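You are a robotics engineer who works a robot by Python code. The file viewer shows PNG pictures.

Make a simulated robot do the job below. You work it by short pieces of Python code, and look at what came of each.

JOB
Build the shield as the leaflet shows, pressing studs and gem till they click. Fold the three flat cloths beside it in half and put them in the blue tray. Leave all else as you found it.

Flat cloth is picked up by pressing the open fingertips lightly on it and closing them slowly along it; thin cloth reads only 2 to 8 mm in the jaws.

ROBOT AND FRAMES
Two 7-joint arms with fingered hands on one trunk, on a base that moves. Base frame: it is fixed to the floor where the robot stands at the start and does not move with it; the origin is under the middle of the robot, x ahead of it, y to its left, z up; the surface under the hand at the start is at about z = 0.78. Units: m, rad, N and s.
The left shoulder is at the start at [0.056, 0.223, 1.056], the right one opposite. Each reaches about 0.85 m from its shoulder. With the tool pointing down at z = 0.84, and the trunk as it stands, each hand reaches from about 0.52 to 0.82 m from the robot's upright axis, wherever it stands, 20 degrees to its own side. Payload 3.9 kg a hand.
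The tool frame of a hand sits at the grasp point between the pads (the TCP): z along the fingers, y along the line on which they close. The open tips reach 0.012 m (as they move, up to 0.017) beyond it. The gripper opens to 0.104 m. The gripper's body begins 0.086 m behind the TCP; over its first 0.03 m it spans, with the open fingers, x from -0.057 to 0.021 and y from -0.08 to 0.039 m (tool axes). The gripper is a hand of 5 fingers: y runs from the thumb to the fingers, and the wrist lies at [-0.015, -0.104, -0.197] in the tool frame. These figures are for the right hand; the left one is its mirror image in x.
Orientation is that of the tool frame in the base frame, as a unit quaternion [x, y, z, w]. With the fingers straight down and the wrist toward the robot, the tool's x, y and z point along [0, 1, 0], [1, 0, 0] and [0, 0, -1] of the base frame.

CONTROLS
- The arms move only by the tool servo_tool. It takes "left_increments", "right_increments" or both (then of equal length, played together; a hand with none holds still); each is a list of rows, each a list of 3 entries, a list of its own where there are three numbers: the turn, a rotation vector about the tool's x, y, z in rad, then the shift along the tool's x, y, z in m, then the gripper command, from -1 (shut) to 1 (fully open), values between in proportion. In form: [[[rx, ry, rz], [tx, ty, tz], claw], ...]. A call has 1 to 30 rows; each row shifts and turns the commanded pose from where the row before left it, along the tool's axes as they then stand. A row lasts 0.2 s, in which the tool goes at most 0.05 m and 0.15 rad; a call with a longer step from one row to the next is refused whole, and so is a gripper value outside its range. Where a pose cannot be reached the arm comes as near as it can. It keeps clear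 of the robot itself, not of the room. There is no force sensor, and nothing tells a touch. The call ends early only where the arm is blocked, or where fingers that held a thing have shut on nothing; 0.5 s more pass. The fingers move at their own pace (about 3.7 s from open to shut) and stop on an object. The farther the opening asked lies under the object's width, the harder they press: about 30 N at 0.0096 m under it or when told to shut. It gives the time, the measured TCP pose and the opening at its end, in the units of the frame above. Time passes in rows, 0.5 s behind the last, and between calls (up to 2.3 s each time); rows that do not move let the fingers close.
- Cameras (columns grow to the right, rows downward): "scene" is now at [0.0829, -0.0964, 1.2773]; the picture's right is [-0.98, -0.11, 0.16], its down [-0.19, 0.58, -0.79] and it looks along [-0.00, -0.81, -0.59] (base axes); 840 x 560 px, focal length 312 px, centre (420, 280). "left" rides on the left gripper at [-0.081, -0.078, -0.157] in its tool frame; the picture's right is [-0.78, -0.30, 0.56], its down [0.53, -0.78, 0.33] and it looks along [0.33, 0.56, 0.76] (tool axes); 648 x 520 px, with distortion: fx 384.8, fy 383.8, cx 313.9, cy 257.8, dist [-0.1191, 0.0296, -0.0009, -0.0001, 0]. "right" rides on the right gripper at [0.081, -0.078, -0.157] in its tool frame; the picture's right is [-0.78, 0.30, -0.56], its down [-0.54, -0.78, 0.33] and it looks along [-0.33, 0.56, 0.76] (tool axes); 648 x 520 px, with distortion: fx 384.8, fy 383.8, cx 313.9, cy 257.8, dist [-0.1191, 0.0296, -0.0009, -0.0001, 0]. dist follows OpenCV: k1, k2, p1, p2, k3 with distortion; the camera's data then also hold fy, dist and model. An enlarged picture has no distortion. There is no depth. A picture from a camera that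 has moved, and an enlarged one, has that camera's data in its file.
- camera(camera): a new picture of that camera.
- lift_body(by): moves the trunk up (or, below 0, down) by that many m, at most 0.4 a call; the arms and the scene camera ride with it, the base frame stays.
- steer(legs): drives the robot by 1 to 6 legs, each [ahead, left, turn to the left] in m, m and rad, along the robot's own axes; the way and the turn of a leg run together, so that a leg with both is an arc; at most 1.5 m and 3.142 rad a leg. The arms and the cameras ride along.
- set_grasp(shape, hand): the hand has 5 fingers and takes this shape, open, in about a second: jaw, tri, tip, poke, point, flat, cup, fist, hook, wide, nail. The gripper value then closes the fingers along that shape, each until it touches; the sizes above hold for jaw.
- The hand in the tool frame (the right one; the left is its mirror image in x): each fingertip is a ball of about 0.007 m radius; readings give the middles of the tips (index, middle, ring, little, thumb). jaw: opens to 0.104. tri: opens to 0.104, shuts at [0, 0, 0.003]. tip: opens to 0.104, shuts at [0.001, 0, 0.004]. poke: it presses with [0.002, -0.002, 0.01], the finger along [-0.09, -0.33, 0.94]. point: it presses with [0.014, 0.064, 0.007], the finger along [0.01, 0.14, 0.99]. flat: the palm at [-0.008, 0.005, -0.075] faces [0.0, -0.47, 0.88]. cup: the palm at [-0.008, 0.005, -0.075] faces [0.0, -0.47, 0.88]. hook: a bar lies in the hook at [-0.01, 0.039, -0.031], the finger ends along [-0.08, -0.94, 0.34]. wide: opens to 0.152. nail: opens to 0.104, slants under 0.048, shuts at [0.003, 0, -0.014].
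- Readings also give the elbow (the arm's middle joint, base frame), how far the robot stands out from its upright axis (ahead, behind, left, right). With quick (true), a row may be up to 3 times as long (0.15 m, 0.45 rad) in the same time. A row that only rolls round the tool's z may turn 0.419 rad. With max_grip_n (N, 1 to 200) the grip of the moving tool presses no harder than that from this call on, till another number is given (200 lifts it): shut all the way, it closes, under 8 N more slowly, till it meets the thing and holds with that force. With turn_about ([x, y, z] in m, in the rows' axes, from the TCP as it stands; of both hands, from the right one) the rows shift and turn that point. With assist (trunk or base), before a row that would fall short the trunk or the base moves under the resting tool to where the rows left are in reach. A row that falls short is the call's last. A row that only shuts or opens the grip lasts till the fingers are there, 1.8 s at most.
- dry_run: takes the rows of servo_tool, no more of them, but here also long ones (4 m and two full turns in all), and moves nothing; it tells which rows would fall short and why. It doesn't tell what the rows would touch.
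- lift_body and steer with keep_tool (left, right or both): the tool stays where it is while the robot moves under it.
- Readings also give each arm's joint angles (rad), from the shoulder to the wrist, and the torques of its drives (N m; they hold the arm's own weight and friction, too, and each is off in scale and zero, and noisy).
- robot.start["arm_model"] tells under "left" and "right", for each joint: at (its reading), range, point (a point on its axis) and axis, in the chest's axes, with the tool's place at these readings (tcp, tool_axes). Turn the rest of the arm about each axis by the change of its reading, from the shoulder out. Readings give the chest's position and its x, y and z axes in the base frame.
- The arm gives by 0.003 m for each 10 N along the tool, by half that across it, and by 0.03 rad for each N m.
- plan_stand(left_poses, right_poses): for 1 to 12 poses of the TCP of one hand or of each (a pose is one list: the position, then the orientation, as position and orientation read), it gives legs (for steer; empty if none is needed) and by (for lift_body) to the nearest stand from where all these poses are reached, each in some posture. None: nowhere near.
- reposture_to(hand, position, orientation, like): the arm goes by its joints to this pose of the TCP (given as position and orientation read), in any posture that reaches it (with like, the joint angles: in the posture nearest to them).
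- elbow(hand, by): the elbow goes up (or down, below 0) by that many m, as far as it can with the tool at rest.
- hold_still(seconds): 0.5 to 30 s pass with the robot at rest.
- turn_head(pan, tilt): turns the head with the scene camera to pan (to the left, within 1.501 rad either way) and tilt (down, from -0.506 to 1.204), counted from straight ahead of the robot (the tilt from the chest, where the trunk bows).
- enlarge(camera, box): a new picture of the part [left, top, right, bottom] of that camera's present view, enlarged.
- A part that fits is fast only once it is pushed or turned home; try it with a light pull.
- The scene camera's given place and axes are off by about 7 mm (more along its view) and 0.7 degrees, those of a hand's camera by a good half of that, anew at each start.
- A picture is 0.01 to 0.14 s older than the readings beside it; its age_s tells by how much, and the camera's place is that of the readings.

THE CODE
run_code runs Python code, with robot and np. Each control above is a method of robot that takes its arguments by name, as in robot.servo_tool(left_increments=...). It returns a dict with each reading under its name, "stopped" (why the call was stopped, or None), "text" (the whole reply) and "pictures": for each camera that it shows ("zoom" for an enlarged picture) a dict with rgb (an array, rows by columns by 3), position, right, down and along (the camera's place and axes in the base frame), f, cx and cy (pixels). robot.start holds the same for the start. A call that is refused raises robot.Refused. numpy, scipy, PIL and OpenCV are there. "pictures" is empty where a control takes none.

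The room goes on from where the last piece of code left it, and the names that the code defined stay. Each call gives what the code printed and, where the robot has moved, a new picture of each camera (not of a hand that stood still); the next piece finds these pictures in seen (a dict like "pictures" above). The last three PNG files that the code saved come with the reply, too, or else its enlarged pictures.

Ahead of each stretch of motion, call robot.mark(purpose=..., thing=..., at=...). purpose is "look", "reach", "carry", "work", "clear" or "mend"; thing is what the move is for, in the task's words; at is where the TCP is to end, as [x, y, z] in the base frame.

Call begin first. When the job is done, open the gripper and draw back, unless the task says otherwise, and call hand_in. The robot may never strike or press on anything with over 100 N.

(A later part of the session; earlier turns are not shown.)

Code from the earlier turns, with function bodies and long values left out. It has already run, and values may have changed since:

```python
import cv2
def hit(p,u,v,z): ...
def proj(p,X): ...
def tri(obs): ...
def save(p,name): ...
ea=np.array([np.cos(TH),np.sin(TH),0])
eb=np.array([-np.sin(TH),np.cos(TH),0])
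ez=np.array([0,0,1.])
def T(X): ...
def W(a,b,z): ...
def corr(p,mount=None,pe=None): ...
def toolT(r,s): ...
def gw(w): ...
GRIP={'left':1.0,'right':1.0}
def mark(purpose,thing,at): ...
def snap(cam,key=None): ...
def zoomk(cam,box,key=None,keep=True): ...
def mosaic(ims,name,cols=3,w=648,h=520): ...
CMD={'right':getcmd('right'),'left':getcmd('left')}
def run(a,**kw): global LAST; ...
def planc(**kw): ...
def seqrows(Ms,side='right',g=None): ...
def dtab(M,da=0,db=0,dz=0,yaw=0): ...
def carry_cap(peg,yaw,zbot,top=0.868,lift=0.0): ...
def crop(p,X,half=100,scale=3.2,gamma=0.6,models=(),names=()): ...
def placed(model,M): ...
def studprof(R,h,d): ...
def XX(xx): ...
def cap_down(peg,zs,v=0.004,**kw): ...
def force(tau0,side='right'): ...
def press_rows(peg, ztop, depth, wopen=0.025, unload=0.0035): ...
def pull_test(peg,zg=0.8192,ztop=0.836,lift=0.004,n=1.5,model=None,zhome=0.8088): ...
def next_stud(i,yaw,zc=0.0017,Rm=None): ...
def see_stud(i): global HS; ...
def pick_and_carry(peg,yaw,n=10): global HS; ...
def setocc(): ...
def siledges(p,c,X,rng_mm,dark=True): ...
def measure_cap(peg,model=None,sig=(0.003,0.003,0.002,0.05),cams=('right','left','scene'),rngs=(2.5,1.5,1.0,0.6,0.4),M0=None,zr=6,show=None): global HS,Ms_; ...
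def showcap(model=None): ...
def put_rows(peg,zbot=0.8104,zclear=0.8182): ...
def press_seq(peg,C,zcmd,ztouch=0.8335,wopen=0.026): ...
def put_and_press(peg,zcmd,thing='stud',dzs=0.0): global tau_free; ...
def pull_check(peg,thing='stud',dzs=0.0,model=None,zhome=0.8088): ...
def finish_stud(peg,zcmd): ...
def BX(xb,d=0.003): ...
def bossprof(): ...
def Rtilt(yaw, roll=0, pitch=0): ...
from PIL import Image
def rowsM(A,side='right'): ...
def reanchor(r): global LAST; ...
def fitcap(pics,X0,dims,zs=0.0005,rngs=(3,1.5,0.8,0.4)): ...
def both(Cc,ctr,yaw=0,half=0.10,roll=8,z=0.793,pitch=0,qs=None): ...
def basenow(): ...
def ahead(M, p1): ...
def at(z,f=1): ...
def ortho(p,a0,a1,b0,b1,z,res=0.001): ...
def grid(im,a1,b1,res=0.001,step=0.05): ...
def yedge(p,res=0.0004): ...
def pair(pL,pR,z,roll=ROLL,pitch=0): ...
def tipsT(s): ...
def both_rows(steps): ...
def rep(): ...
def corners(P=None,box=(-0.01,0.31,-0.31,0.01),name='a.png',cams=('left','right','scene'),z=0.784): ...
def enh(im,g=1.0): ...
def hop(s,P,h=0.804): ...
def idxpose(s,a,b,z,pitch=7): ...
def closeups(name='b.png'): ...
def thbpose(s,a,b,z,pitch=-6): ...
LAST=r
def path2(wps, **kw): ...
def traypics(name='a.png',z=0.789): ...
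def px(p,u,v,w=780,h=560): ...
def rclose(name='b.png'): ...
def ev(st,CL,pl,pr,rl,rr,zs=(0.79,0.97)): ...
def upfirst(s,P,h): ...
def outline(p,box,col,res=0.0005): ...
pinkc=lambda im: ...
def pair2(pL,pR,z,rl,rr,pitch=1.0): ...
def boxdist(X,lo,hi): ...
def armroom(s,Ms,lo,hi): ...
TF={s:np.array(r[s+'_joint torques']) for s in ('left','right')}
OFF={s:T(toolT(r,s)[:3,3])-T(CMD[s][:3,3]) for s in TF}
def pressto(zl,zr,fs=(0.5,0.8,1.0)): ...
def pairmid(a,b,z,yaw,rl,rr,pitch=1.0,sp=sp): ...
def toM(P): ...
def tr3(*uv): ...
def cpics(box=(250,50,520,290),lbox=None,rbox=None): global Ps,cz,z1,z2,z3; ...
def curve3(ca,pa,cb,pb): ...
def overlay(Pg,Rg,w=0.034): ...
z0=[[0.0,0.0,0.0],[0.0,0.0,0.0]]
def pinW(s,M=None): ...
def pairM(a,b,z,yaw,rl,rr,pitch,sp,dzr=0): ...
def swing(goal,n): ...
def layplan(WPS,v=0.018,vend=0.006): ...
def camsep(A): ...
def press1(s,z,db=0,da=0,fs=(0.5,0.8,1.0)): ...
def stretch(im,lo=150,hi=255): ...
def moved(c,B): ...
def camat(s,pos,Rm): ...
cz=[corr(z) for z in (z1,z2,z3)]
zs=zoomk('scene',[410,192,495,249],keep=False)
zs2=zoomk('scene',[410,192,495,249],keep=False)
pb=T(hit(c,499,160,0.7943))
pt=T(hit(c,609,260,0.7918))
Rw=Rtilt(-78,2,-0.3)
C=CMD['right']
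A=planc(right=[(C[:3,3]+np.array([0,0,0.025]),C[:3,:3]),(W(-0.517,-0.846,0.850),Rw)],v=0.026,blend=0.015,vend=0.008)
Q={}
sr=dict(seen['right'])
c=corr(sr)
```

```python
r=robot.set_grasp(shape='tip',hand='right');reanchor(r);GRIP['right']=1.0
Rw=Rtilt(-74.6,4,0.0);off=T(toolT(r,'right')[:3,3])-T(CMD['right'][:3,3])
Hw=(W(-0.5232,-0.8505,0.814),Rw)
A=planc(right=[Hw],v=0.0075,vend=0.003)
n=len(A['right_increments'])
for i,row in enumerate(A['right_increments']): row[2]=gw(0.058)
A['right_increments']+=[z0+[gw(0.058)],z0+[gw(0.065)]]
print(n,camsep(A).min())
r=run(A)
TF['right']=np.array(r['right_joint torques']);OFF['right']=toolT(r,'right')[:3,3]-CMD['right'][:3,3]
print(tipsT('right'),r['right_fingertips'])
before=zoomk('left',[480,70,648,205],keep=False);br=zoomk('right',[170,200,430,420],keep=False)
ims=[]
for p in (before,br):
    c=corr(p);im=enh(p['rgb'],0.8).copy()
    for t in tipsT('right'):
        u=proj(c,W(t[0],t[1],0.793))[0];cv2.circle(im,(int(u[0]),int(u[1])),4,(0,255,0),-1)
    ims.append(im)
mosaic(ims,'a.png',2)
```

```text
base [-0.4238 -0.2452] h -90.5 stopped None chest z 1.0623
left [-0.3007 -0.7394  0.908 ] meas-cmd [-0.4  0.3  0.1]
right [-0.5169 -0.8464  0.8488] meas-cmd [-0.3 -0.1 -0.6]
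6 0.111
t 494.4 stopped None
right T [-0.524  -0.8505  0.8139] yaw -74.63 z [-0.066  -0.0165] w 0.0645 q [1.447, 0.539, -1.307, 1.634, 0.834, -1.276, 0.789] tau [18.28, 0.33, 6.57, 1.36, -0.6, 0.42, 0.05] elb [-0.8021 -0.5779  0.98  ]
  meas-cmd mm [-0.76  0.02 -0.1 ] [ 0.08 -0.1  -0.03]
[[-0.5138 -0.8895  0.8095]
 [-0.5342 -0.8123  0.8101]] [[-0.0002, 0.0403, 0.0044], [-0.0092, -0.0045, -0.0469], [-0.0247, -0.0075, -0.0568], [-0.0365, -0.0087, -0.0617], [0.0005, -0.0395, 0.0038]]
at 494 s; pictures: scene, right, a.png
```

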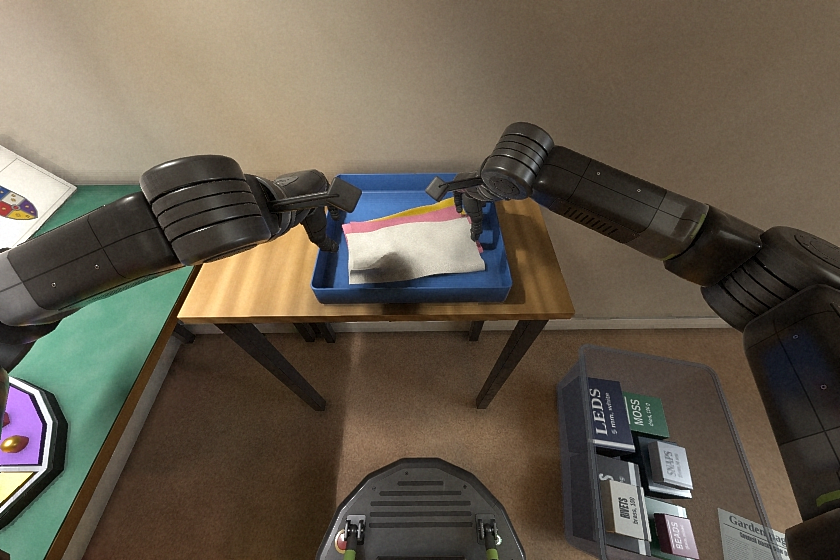

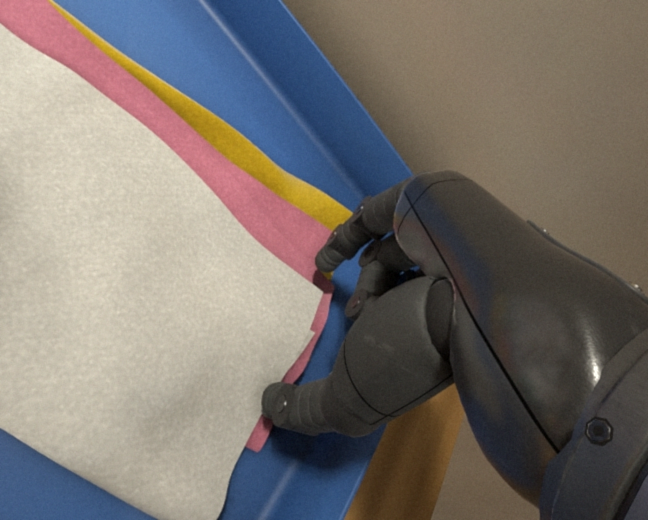

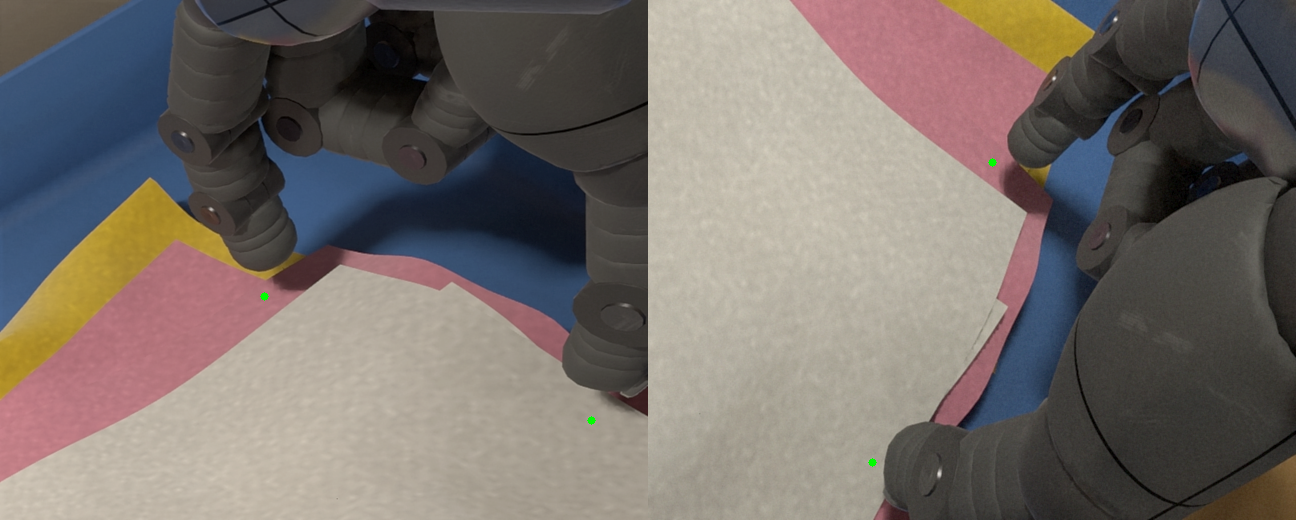

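```python
press1('right',0.7965,db=0.002,fs=(0.45,0.8,0.95,1.0))
mid=zoomk('left',[480,70,648,205],keep=False)
F=force(TF['right'],'right')
if -8<F[2]<-2:
    w0=0.065
    A={'right_increments':[[[0.0,0.0,0.0],[0.0,0.0,0.0001],gw(w0+d)] for d in (0.004,0.008,0.012,0.016)]}
    r=run(A);print(force(TF['right'],'right').round(1),tipsT('right'),r['right_fingertips'][0],r['right_fingertips'][4])
after=zoomk('left',[480,70,648,205],keep=False)
mosaic([enh(p['rgb'],0.8) for p in (mid,after)],'a.png',2)
```

```text
t 495.4 stopped None
right T [-0.5236 -0.8485  0.7988] yaw -74.74 z [-0.0654 -0.0184] w 0.0645 q [1.417, 0.539, -1.316, 1.634, 0.806, -1.253, 0.799] tau [15.67, 0.69, 5.12, 0.8, -0.33, 0.3, -0.08] elb [-0.8018 -0.5757  0.972 ]
  meas-cmd mm [-0.38 -0.05  2.3 ] [-0.04 -0.1  -0.14]
right F [-0.2 -0.5 -4.6] deflection 2.4 dtau [-2.61  0.36 -1.45 -0.56  0.27 -0.12 -0.13] [-0.0002, 0.0403, 0.0044] [0.0005, -0.0395, 0.0038] [[-0.5135, -0.8876, 0.7944], [-0.5337, -0.8104, 0.795]]
t 496.9 stopped None
right T [-0.5237 -0.8484  0.7976] yaw -74.63 z [-0.0654 -0.0185] w 0.0852 q [1.415, 0.541, -1.316, 1.634, 0.805, -1.25, 0.799] tau [16.8, 1.31, 5.32, 0.54, -0.34, 0.15, -0.04] elb [-0.8022 -0.5747  0.971 ]
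  meas-cmd mm [-0.52  0.12  1.5 ] [-0.03 -0.1  -0.03]
[-1.3  0.1 -3. ] [[-0.5105 -0.897   0.7931]
 [-0.5378 -0.7995  0.7936]] [0.0002, 0.0504, 0.0045] [-0.0003, -0.0509, 0.004]
at 497 s; pictures: scene, right, a.png
```

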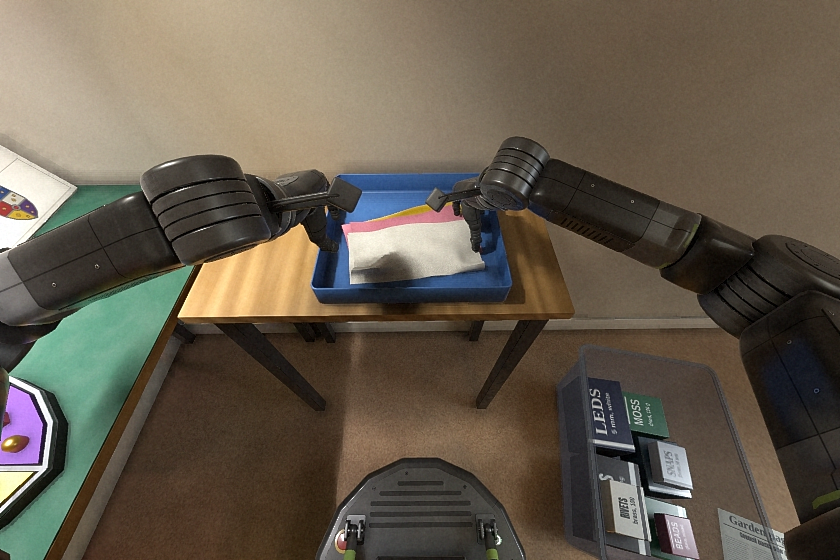

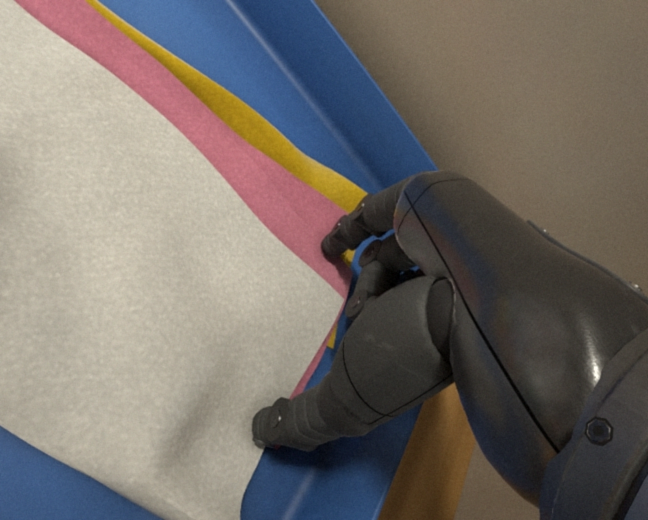

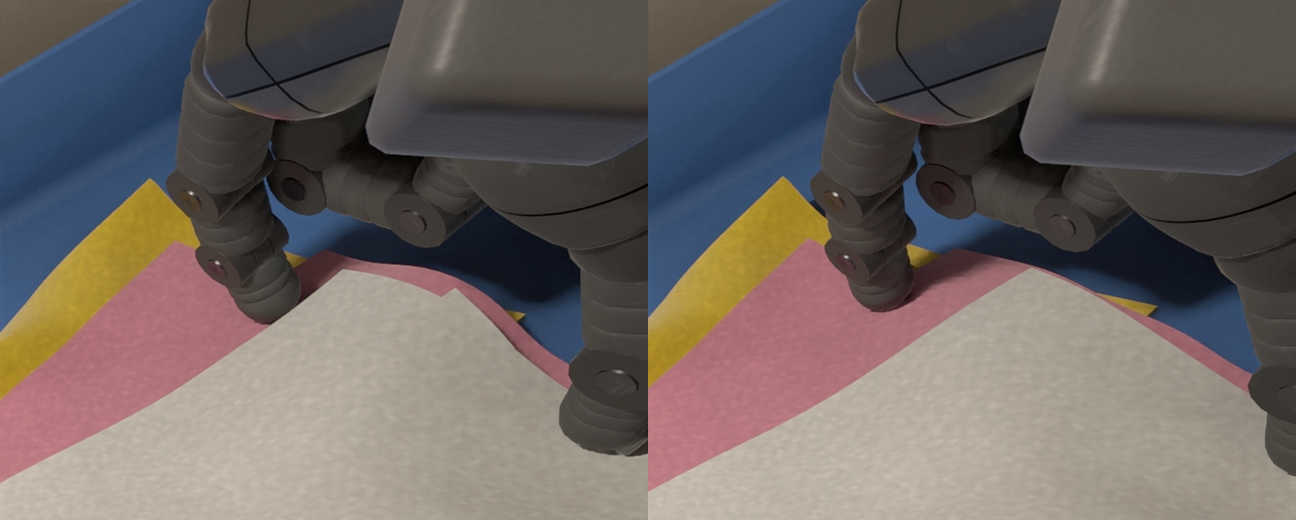

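```python
Rw=Rtilt(-81,7,0.9)
C=CMD['right']
A=planc(right=[(C[:3,3]+np.array([0,0,0.018]),C[:3,:3]),(W(-0.534,-0.853,0.822),Rw)],v=0.010,blend=0.008,vend=0.004)
n=len(A['right_increments'])
for i,row in enumerate(A['right_increments']): row[2]=GRIP['right'] if i<2 else gw(0.060)
A['right_increments']+=[z0+[gw(0.060)],z0+[gw(0.067)]]
r=run(A)
TF['right']=np.array(r['right_joint torques']);OFF['right']=toolT(r,'right')[:3,3]-CMD['right'][:3,3]
print(tipsT('right'),r['right_fingertips'])
z1=zoomk('scene',[410,192,510,285],keep=False);z2=zoomk('left',[500,90,648,209],keep=False);z3=zoomk('right',[170,200,430,470],keep=False)
cz=[corr(z) for z in (z1,z2,z3)]
for p,c,n_ in zip((z1,z2,z3),cz,('a.png','b.png','c.png')):
    im=enh(p['rgb'],0.75).copy()
    for t in tipsT('right'):
        u=proj(c,W(t[0],t[1],0.791))[0];cv2.circle(im,(int(u[0]),int(u[1])),3,(0,255,0),-1)
    Image.fromarray(im).save(n_)
```

```text
t 499.3 stopped None
right T [-0.5347 -0.8528  0.8221] yaw -80.79 z [-0.123  -0.0027] w 0.0648 q [1.489, 0.513, -1.332, 1.623, 0.805, -1.382, 0.874] tau [17.99, 0.35, 6.17, 0.92, -0.76, 0.3, 0.02] elb [-0.7944 -0.5847  0.989 ]
  meas-cmd mm [-0.7  0.2  0.1] [ 0.08 -0.02  0.26]
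[[-0.5287 -0.892   0.8175]
 [-0.542  -0.812   0.8202]] [[0.0001, 0.0397, 0.0039], [-0.0092, -0.0045, -0.0469], [-0.0253, -0.0063, -0.0548], [-0.0358, -0.0087, -0.0619], [-0.0004, -0.0414, 0.0027]]
at 499 s; pictures: scene, right, a.png, b.png, c.png
```

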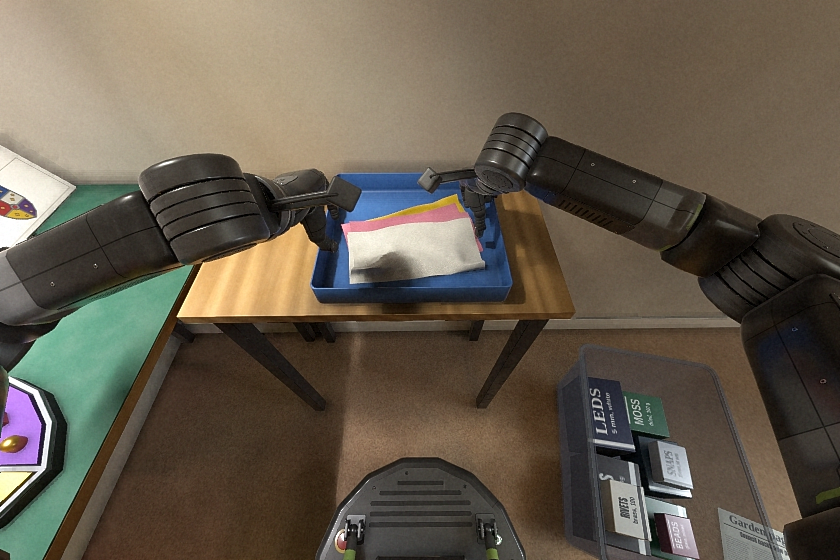

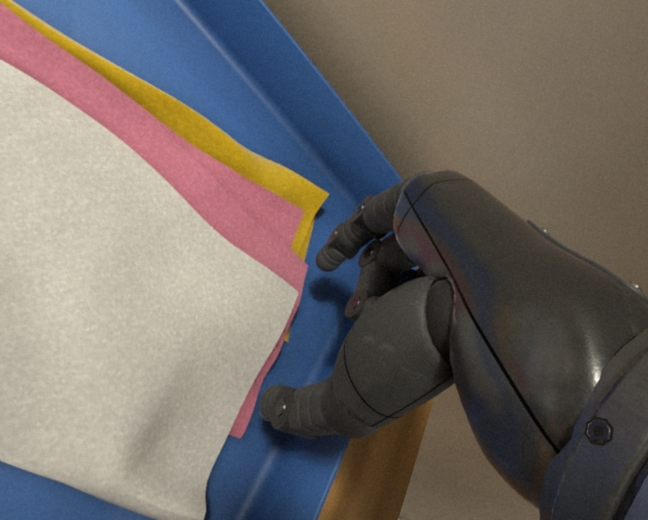

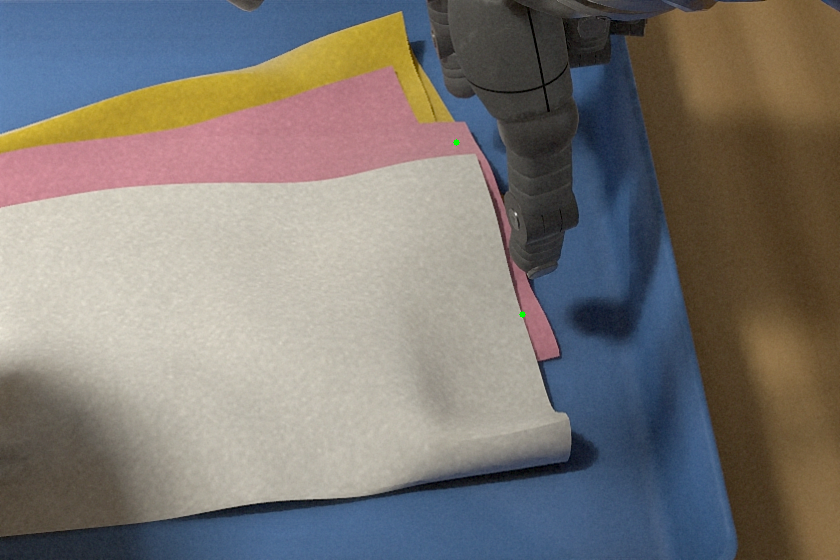

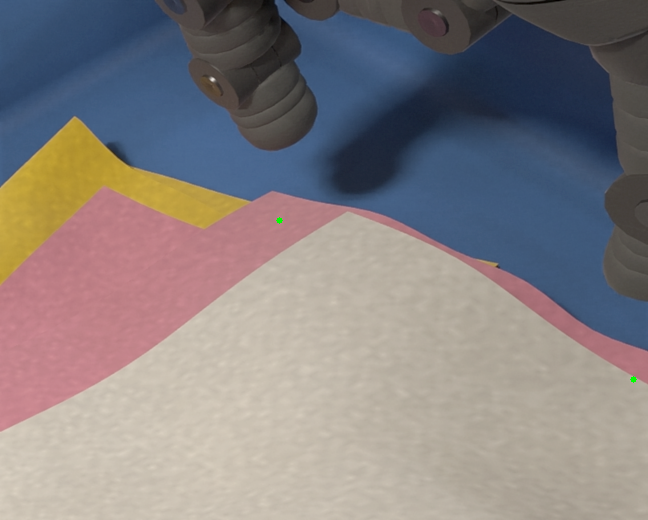

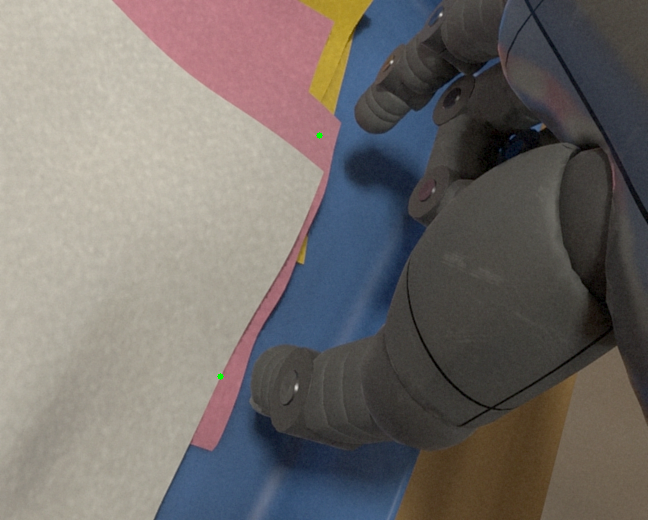

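```python
Q={}
for n,uv in dict(pBR=((394,67),(104,187),(333,22)),pTR=((466,122),(274,191),(341,122)),notch=((417,122),(204,228),(309,93)),pFR=((559,356),None,(214,450)),wTR=((476,154),(347,211),(324,171)),wroll=((568,418),None,None)).items():
    if sum(u is not None for u in uv)>1: Q[n],e=tr3(*uv);print(n,Q[n],e)
print('pink',np.linalg.norm(Q['pBR']-Q['pTR']))
for o in curve3(cz[2],[(330,170),(310,230),(290,285),(262,325),(243,375),(225,425)],cz[1],[(274,191),(330,203),(380,213),(440,243),(500,268),(540,290),(590,327),(647,350)]): print('pink right edge',o)
```

```text
pBR [-0.5096 -0.9295  0.7925] [[-0.6, -0.0], [-1.7, -0.0], [0.5, 1.5]]
pTR [-0.533  -0.9016  0.7915] [[0.1, 0.2], [-3.5, -0.7], [-0.1, 1.9]]
notch [-0.5152 -0.8976  0.7952] [[0.8, 0.6], [-0.2, -2.1], [-1.4, -0.5]]
pFR [-0.5527 -0.7972  0.7877] [[1.1, -0.8], [-1.5, -0.2]]
wTR [-0.5328 -0.8767  0.8   ] [[0.4, -0.0], [-2.4, -0.4], [-0.4, 1.2]]
pink 0.03642759942680825
pink right edge (array([-0.536 , -0.8815,  0.7964]), np.float64(0.0))
pink right edge (array([-0.5412, -0.8613,  0.7952]), np.float64(0.0001))
pink right edge (array([-0.5471, -0.8456,  0.7904]), np.float64(0.0))
pink right edge (array([-0.5419, -0.8279,  0.7976]), np.float64(0.0))
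pink right edge (array([-0.5472, -0.8158,  0.7924]), np.float64(0.0))
pink right edge (array([-0.5318, -0.7971,  0.8193]), np.float64(0.006))
at 499 s; pictures: none, as the robot has not moved
```

```python
Rw=Rtilt(-73,2,0.0)
A=planc(right=[(W(-0.5055,-0.9045,0.812),Rw)],v=0.010,vend=0.004)
for row in A['right_increments']: row[2]=gw(0.014)
A['right_increments']+=[z0+[gw(0.014)],z0+[gw(0.021)]]
print(camsep(A).min())
mark('mend','pink cloth: hold its bottom corner and draw the top corner up to it',W(-0.5055,-0.9045,0.797))
r=run(A)
TF['right']=np.array(r['right_joint torques']);OFF['right']=toolT(r,'right')[:3,3]-CMD['right'][:3,3]
print(tipsT('right'),r['right_fingertips'])
z2=zoomk('left',[480,80,628,199],keep=False);z3=zoomk('right',[200,240,400,400],keep=False)
ims=[]
for p in (z2,z3):
    c=corr(p);im=enh(p['rgb'],0.75).copy()
    for t in tipsT('right'):
        u=proj(c,W(t[0],t[1],0.792))[0];cv2.circle(im,(int(u[0]),int(u[1])),3,(0,255,0),-1)
    ims.append(im)
mosaic(ims,'a.png',2)
```

```text
0.112
t 501.5 stopped None
right T [-0.5059 -0.9047  0.8116] yaw -72.90 z [-0.0316 -0.0126] w 0.021 q [1.47, 0.412, -1.285, 1.349, 0.902, -1.164, 0.627] tau [20.01, 0.27, 6.01, 1.64, -0.46, 0.51, 0.04] elb [-0.7635 -0.5971  0.981 ]
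  meas-cmd mm [-0.43 -0.17 -0.4 ] [-0.16 -0.05  0.1 ]
[[-0.5015 -0.9207  0.8073]
 [-0.5118 -0.8873  0.8083]] [[-0.0003, 0.0166, 0.0044], [-0.0092, -0.0045, -0.0469], [-0.0253, -0.0063, -0.0548], [-0.0363, -0.0075, -0.0613], [-0.0004, -0.0183, 0.0033]]
at 502 s; pictures: scene, right, a.png
```

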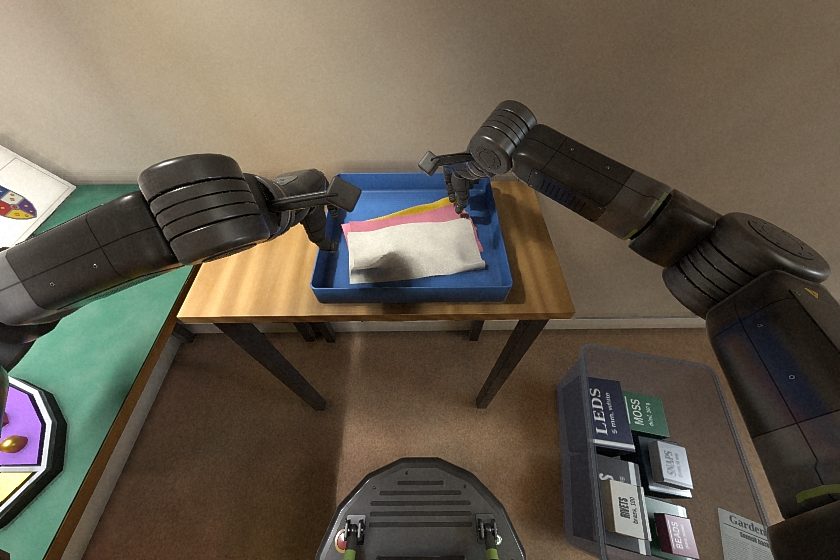

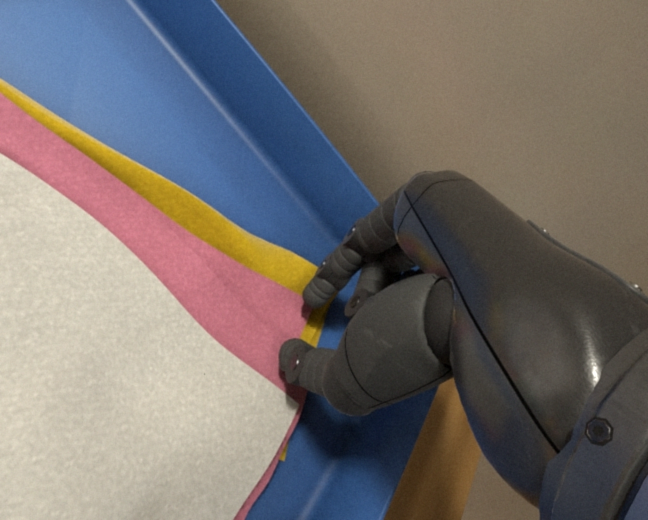

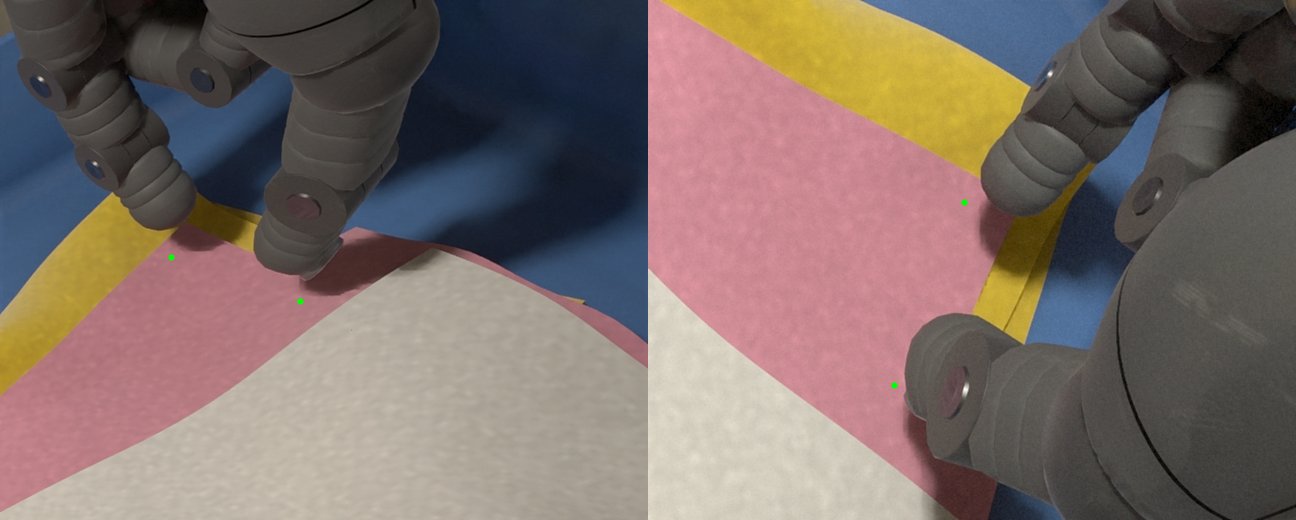

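```python
press1('right',0.7958,fs=(0.45,0.8,0.95,1.0))
mid=zoomk('left',[480,80,628,199],keep=False)
F=force(TF['right'],'right')
if -7<F[2]<-1.5:
    A={'right_increments':[[[0.0,0.0,0.0],[0.0,0.0,0.00015],gw(w)] for w in (0.018,0.015,0.012)]}
    r=run(A,max_grip_n=15);print(force(TF['right'],'right').round(1),tipsT('right'),r['right_fingertips'][0],r['right_fingertips'][4])
after=zoomk('left',[480,80,628,199],keep=False)
mosaic([enh(p['rgb'],0.8) for p in (mid,after)],'a.png',2)
```

```text
t 502.8 stopped None
right T [-0.5056 -0.9047  0.7989] yaw -72.90 z [-0.0316 -0.0126] w 0.021 q [1.447, 0.407, -1.29, 1.337, 0.885, -1.141, 0.627] tau [16.84, 1.19, 4.42, 0.73, -0.35, 0.3, -0.06] elb [-0.7629 -0.5958  0.975 ]
  meas-cmd mm [-0.12 -0.17  3.1 ] [-0.16 -0.05  0.1 ]
right F [-0.9 -0.7 -5.3] deflection 3.5 dtau [-3.17  0.92 -1.59 -0.91  0.11 -0.21 -0.1 ] [-0.0003, 0.0166, 0.0044] [-0.0004, -0.0183, 0.0033] [[-0.5012, -0.9207, 0.7946], [-0.5115, -0.8873, 0.7956]]
t 504.2 stopped None
right T [-0.5053 -0.9047  0.7965] yaw -73.02 z [-0.0316 -0.0125] w 0.0102 q [1.443, 0.407, -1.292, 1.339, 0.88, -1.138, 0.63] tau [18.05, 0.63, 5.18, 0.91, -0.31, 0.23, -0.09] elb [-0.7629 -0.5958  0.973 ]
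  meas-cmd mm [ 0.21 -0.16  1.15] [-0.16 -0.05 -0.02]
[-0.4 -0.7 -3.4] [[-0.5018 -0.9096  0.794 ]
 [-0.5069 -0.8993  0.7962]] [0.002, 0.0057, 0.0024] [0.0, -0.0056, 0.0003]
at 504 s; pictures: scene, right, a.png
```

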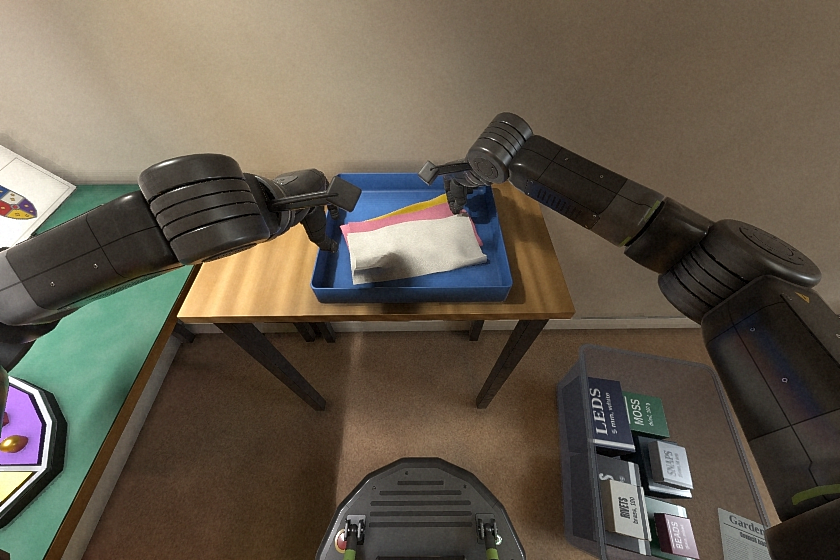

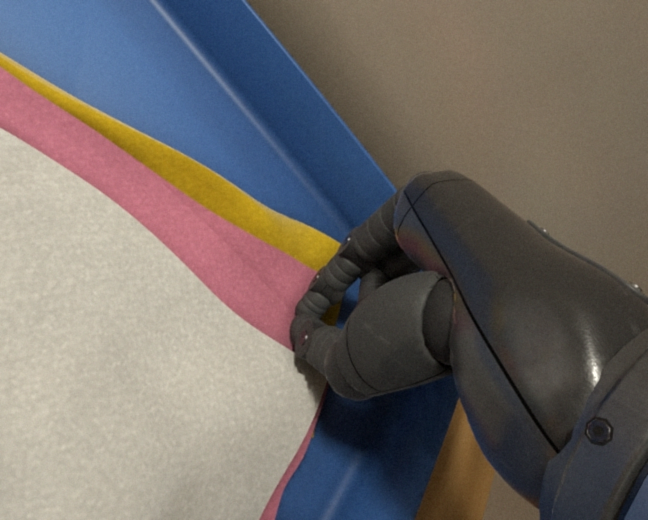

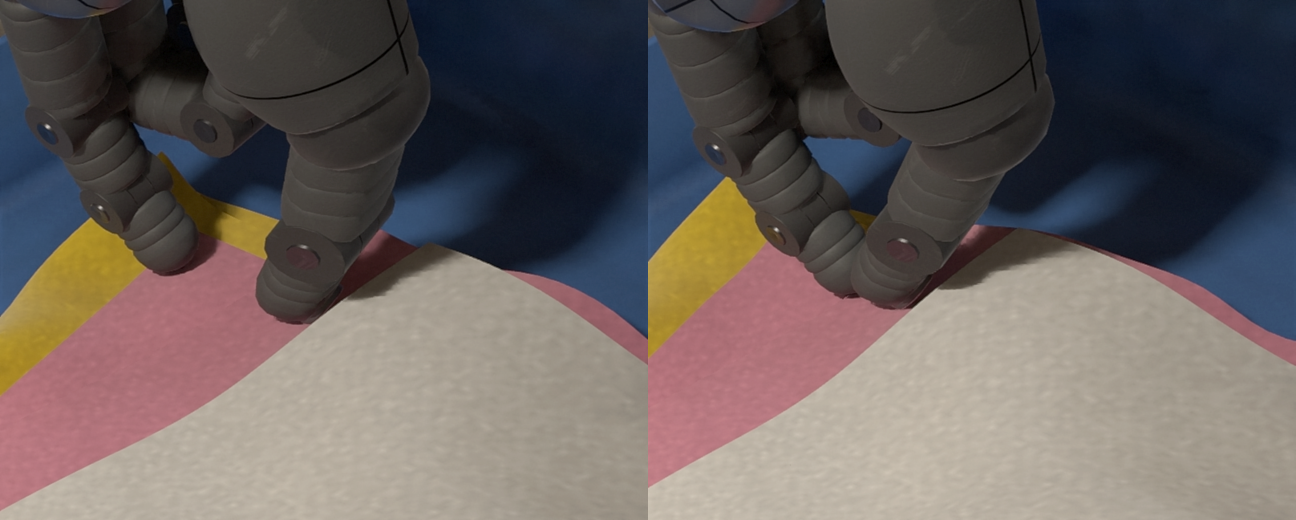

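```python
Rw=Rtilt(-70,2,1.8)
C=CMD['right']
Ms=[dtab(C,0,0,0.006),dtab(C,0,0,0.014),toM((W(-0.502,-0.912,0.812),Rtilt(-71,2,1.2))),toM((W(-0.5005,-0.9155,0.811),Rw))]
A=seqrows(Ms,'right')
for row,g in zip(A['right_increments'],(GRIP['right'],GRIP['right'],gw(0.021),gw(0.021))): row[2]=g
A['right_increments']+=[z0+[gw(0.021)]]
r=run(A)
TF['right']=np.array(r['right_joint torques']);OFF['right']=toolT(r,'right')[:3,3]-CMD['right'][:3,3]
print(tipsT('right'),r['right_fingertips'])
z2=zoomk('left',[470,80,618,199],keep=False);z3=zoomk('right',[200,240,400,400],keep=False)
ims=[]
for p in (z2,z3):
    c=corr(p);im=enh(p['rgb'],0.75).copy()
    for t in tipsT('right'):
        u=proj(c,W(t[0],t[1],0.792))[0];cv2.circle(im,(int(u[0]),int(u[1])),3,(0,255,0),-1)
    ims.append(im)
mosaic(ims,'a.png',2);save(zoomk('scene',[315,165,515,298],keep=False),'b.png')
```

```text
t 505.7 stopped None
right T [-0.5004 -0.9152  0.8117] yaw -70.19 z [-0.0416  0.0212] w 0.0207 q [1.492, 0.363, -1.293, 1.236, 0.979, -1.143, 0.513] tau [19.84, 1.01, 5.76, 1.9, -0.48, 0.64, 0.03] elb [-0.7485 -0.6035  0.9891]
  meas-cmd mm [0.11 0.27 0.7 ] [ 0.15 -0.17 -0.16]
[[-0.4942 -0.932   0.8073]
 [-0.5072 -0.8976  0.8088]] [[0.0003, 0.018, 0.0038], [-0.0078, -0.0043, -0.0491], [-0.0257, -0.0056, -0.056], [-0.0368, -0.0071, -0.0629], [-0.0003, -0.0188, 0.0036]]
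at 506 s; pictures: scene, right, a.png, b.png
```

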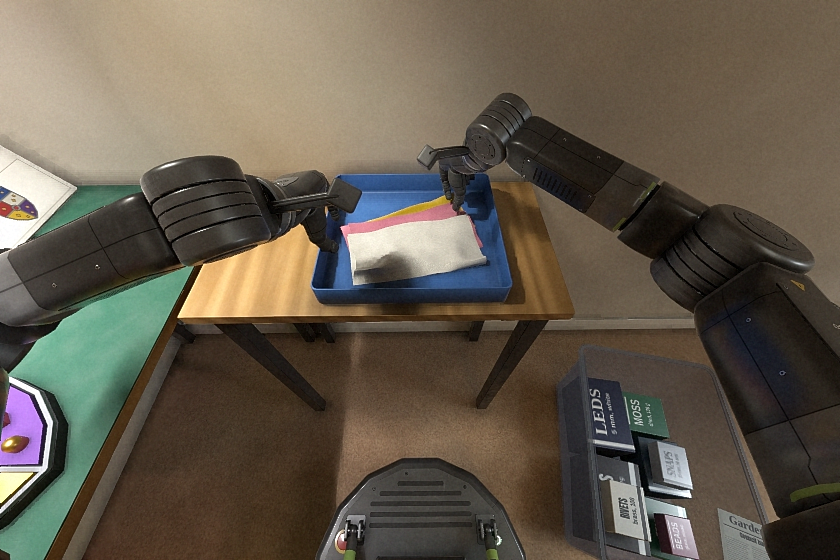

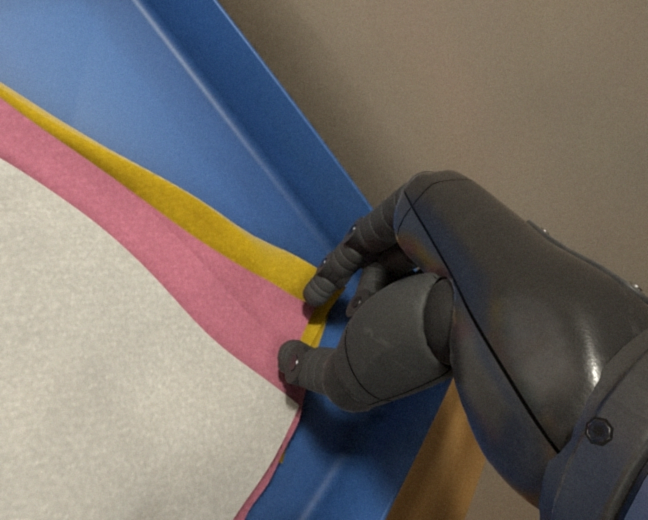

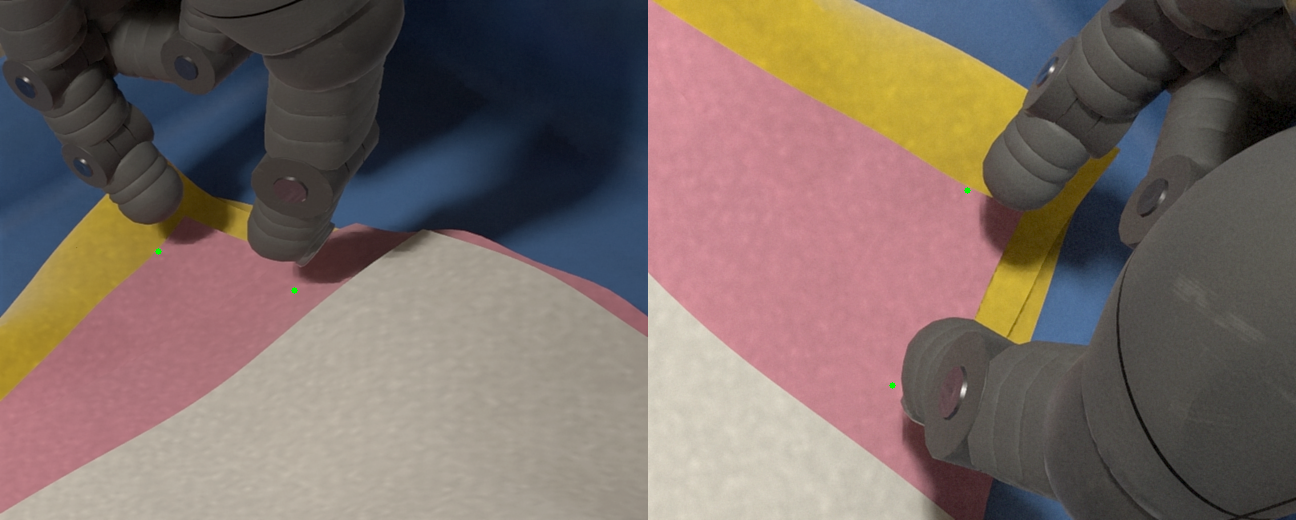

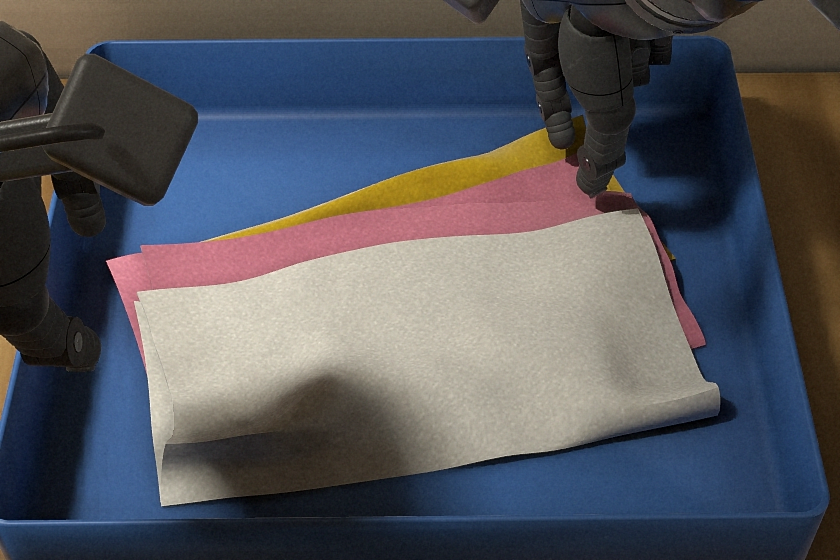

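```python
Rw2=Rtilt(-70,2,2.6);p0=CMD['right'][:3,3].copy()
Ms=[toM((p0+(-0.0015*ea+0.0042*eb)*min(1,f*1.6)+ez*(0.7955-p0[2])*f,Rw2)) for f in (0.4,0.75,0.94,1.0)]
r=run(seqrows(Ms,'right'));F=force(TF['right'],'right');print(F.round(1),tipsT('right'))
mid=zoomk('left',[470,80,618,199],keep=False)
if -8<F[2]<-1.5:
    A={'right_increments':[[[0.0,0.0,0.0],[0.0,0.0,0.0002],gw(w)] for w in (0.018,0.015,0.012)]}
    r=run(A,max_grip_n=15);print(force(TF['right'],'right').round(1),tipsT('right'),r['right_fingertips'][0],r['right_fingertips'][4])
after=zoomk('left',[470,80,618,199],keep=False)
mosaic([enh(p['rgb'],0.8) for p in (mid,after)],'a.png',2);save(zoomk('scene',[315,165,515,298],keep=False),'b.png')
```

```text
t 506.8 stopped None
right T [-0.5021 -0.9111  0.7984] yaw -70.08 z [-0.048   0.0274] w 0.0213 q [1.47, 0.367, -1.3, 1.243, 0.963, -1.134, 0.518] tau [16.63, 0.8, 4.43, 0.59, -0.2, 0.16, -0.08] elb [-0.7501 -0.6019  0.982 ]
  meas-cmd mm [-0.08  0.24  2.9 ] [-0.19  0.05 -0.04]
[ 0.  -2.4 -6. ] [[-0.4959 -0.9278  0.7938]
 [-0.5084 -0.8937  0.7962]]
t 508.2 stopped None
right T [-0.5019 -0.9109  0.7978] yaw -70.20 z [-0.0487  0.0293] w 0.0111 q [1.47, 0.367, -1.3, 1.241, 0.963, -1.134, 0.518] tau [17.24, 0.53, 4.08, 0.28, -0.34, 0.14, -0.09] elb [-0.7501 -0.6019  0.982 ]
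  meas-cmd mm [0.1  0.39 2.9 ] [-0.07  0.05 -0.15]
[-0.1 -3.7 -6.1] [[-0.4985 -0.9184  0.7956]
 [-0.5063 -0.9037  0.797 ]] [0.0007, 0.0083, 0.0018] [-0.0016, -0.0082, 0.0012]
at 508 s; pictures: scene, right, a.png, b.png
```

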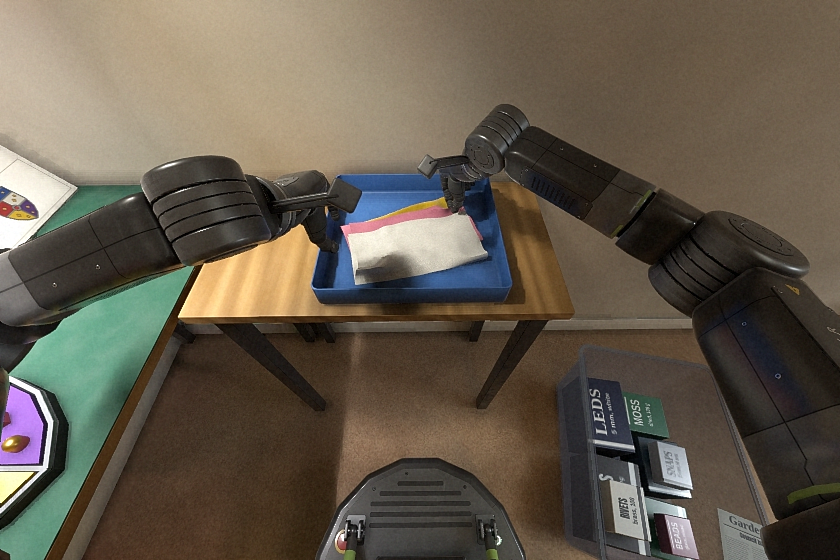

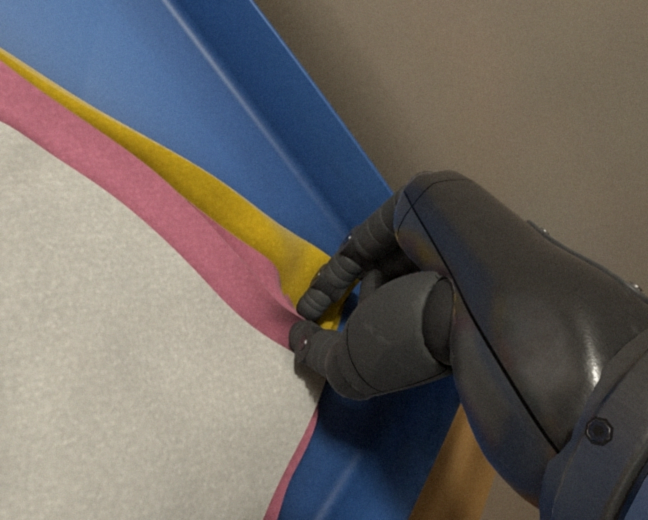

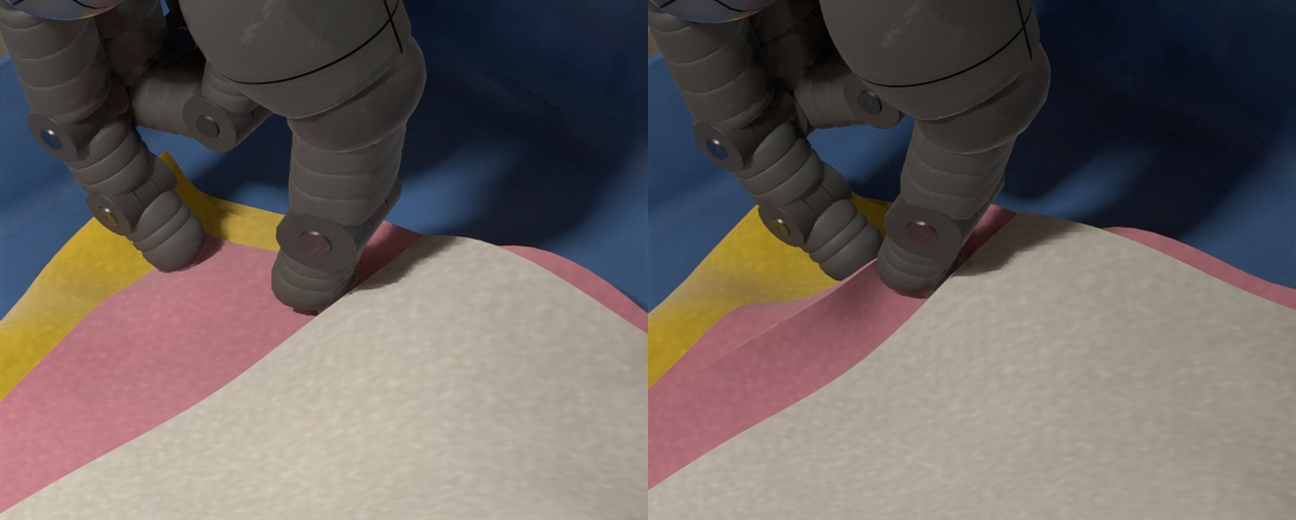

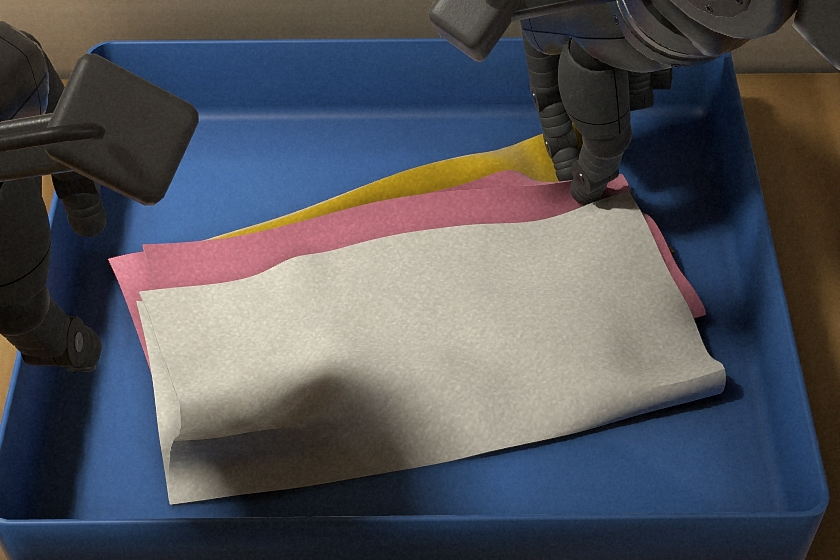

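```python
C=CMD['right']
Ms=[dtab(C,-0.012*f,0.038*f,0.0008*min(1,f*3),-10*f) for f in (0.07,0.2,0.36,0.53,0.7,0.85,0.96,1.0)]
r=run(seqrows(Ms,'right'))
save(zoomk('scene',[315,165,515,298],keep=False),'b.png')
```

```text
t 510.3 stopped None
right T [-0.5144 -0.8731  0.7978] yaw -80.07 z [-0.0416  0.0325] w 0.0087 q [1.436, 0.45, -1.304, 1.473, 0.834, -1.272, 0.822] tau [16.07, 1.21, 4.78, 1.34, -0.06, 0.01, -0.01] elb [-0.7756 -0.5897  0.975 ]
  meas-cmd mm [-0.34  0.2   2.1 ] [-0.34  0.09 -0.02]
at 510 s; pictures: scene, right, b.png
```

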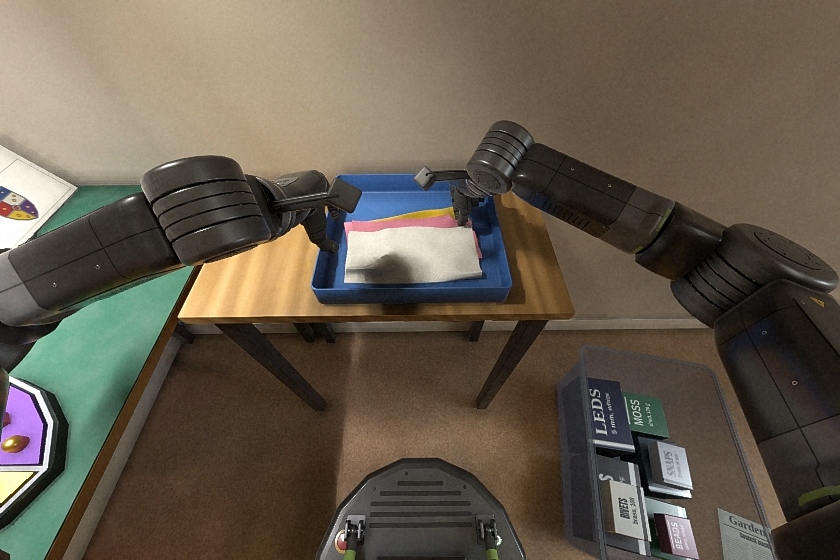

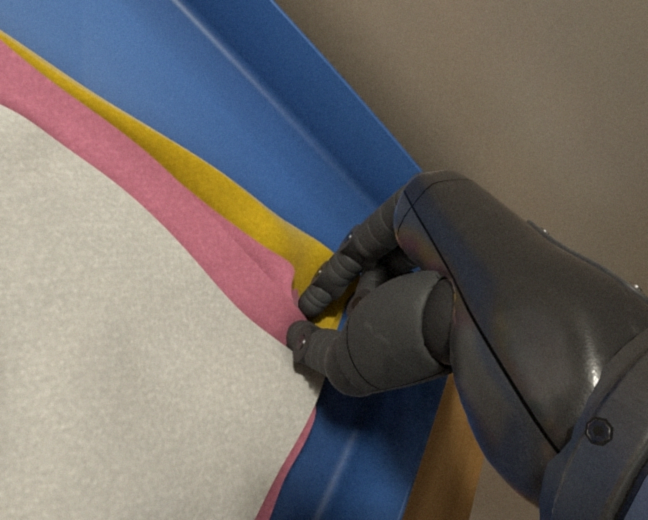

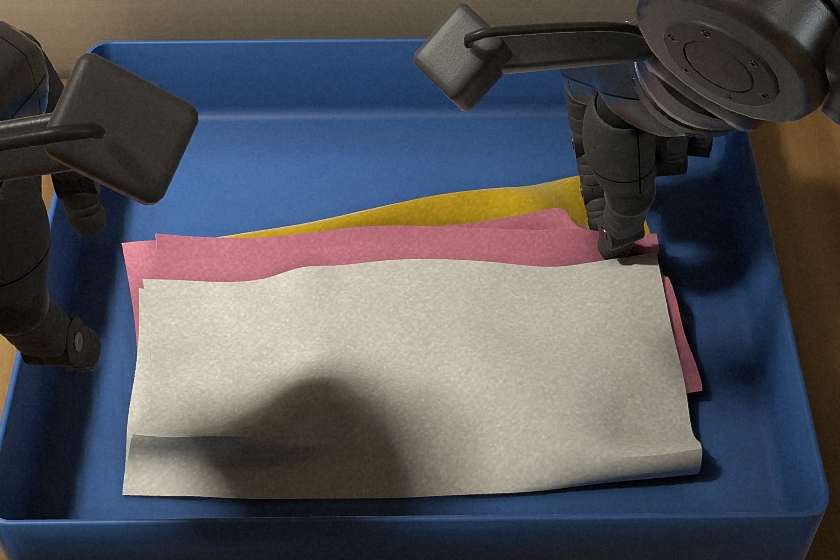

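```python
C=CMD['right'];mark('clear','pink cloth: let go and draw back',W(-0.545,-0.76,0.92))
Ms=[dtab(C,0,0,0.003),dtab(C,0,0,0.006),dtab(C,0,0,0.010)]
A=seqrows(Ms,'right')
for row,g in zip(A['right_increments'],(GRIP['right'],gw(0.016),gw(0.020))): row[2]=g
keep=CMD['right'].copy();g0=GRIP['right'];CMD['right']=Ms[-1];GRIP['right']=gw(0.020)
B=planc(right=[(Ms[-1][:3,3]+np.array([0,0,0.05]),Ms[-1][:3,:3]),(W(-0.545,-0.765,0.92),Rtilt(-90,-8,-5))],gr=gw(0.05),v=0.03,blend=0.025,vend=0.008)
CMD['right']=keep;GRIP['right']=g0
A['right_increments']+=B['right_increments']
r=run(A)
cpics((315,175,515,308),(460,90,648,241),(140,170,340,330))
```

```text
t 513.2 stopped None
right T [-0.5456 -0.7638  0.9202] yaw -90.48 z [ 0.138  -0.0857] w 0.0471 q [1.51, 0.744, -1.14, 2.094, 0.901, -1.541, 1.251] tau [15.79, 0.97, 5.94, -0.14, -0.7, 0.36, -0.03] elb [-0.858  -0.5457  1.009 ]
  meas-cmd mm [-0.62  1.16  0.2 ] [ 0.1   0.01 -0.14]
at 513 s; pictures: scene, right, a.png, b.png, c.png
```

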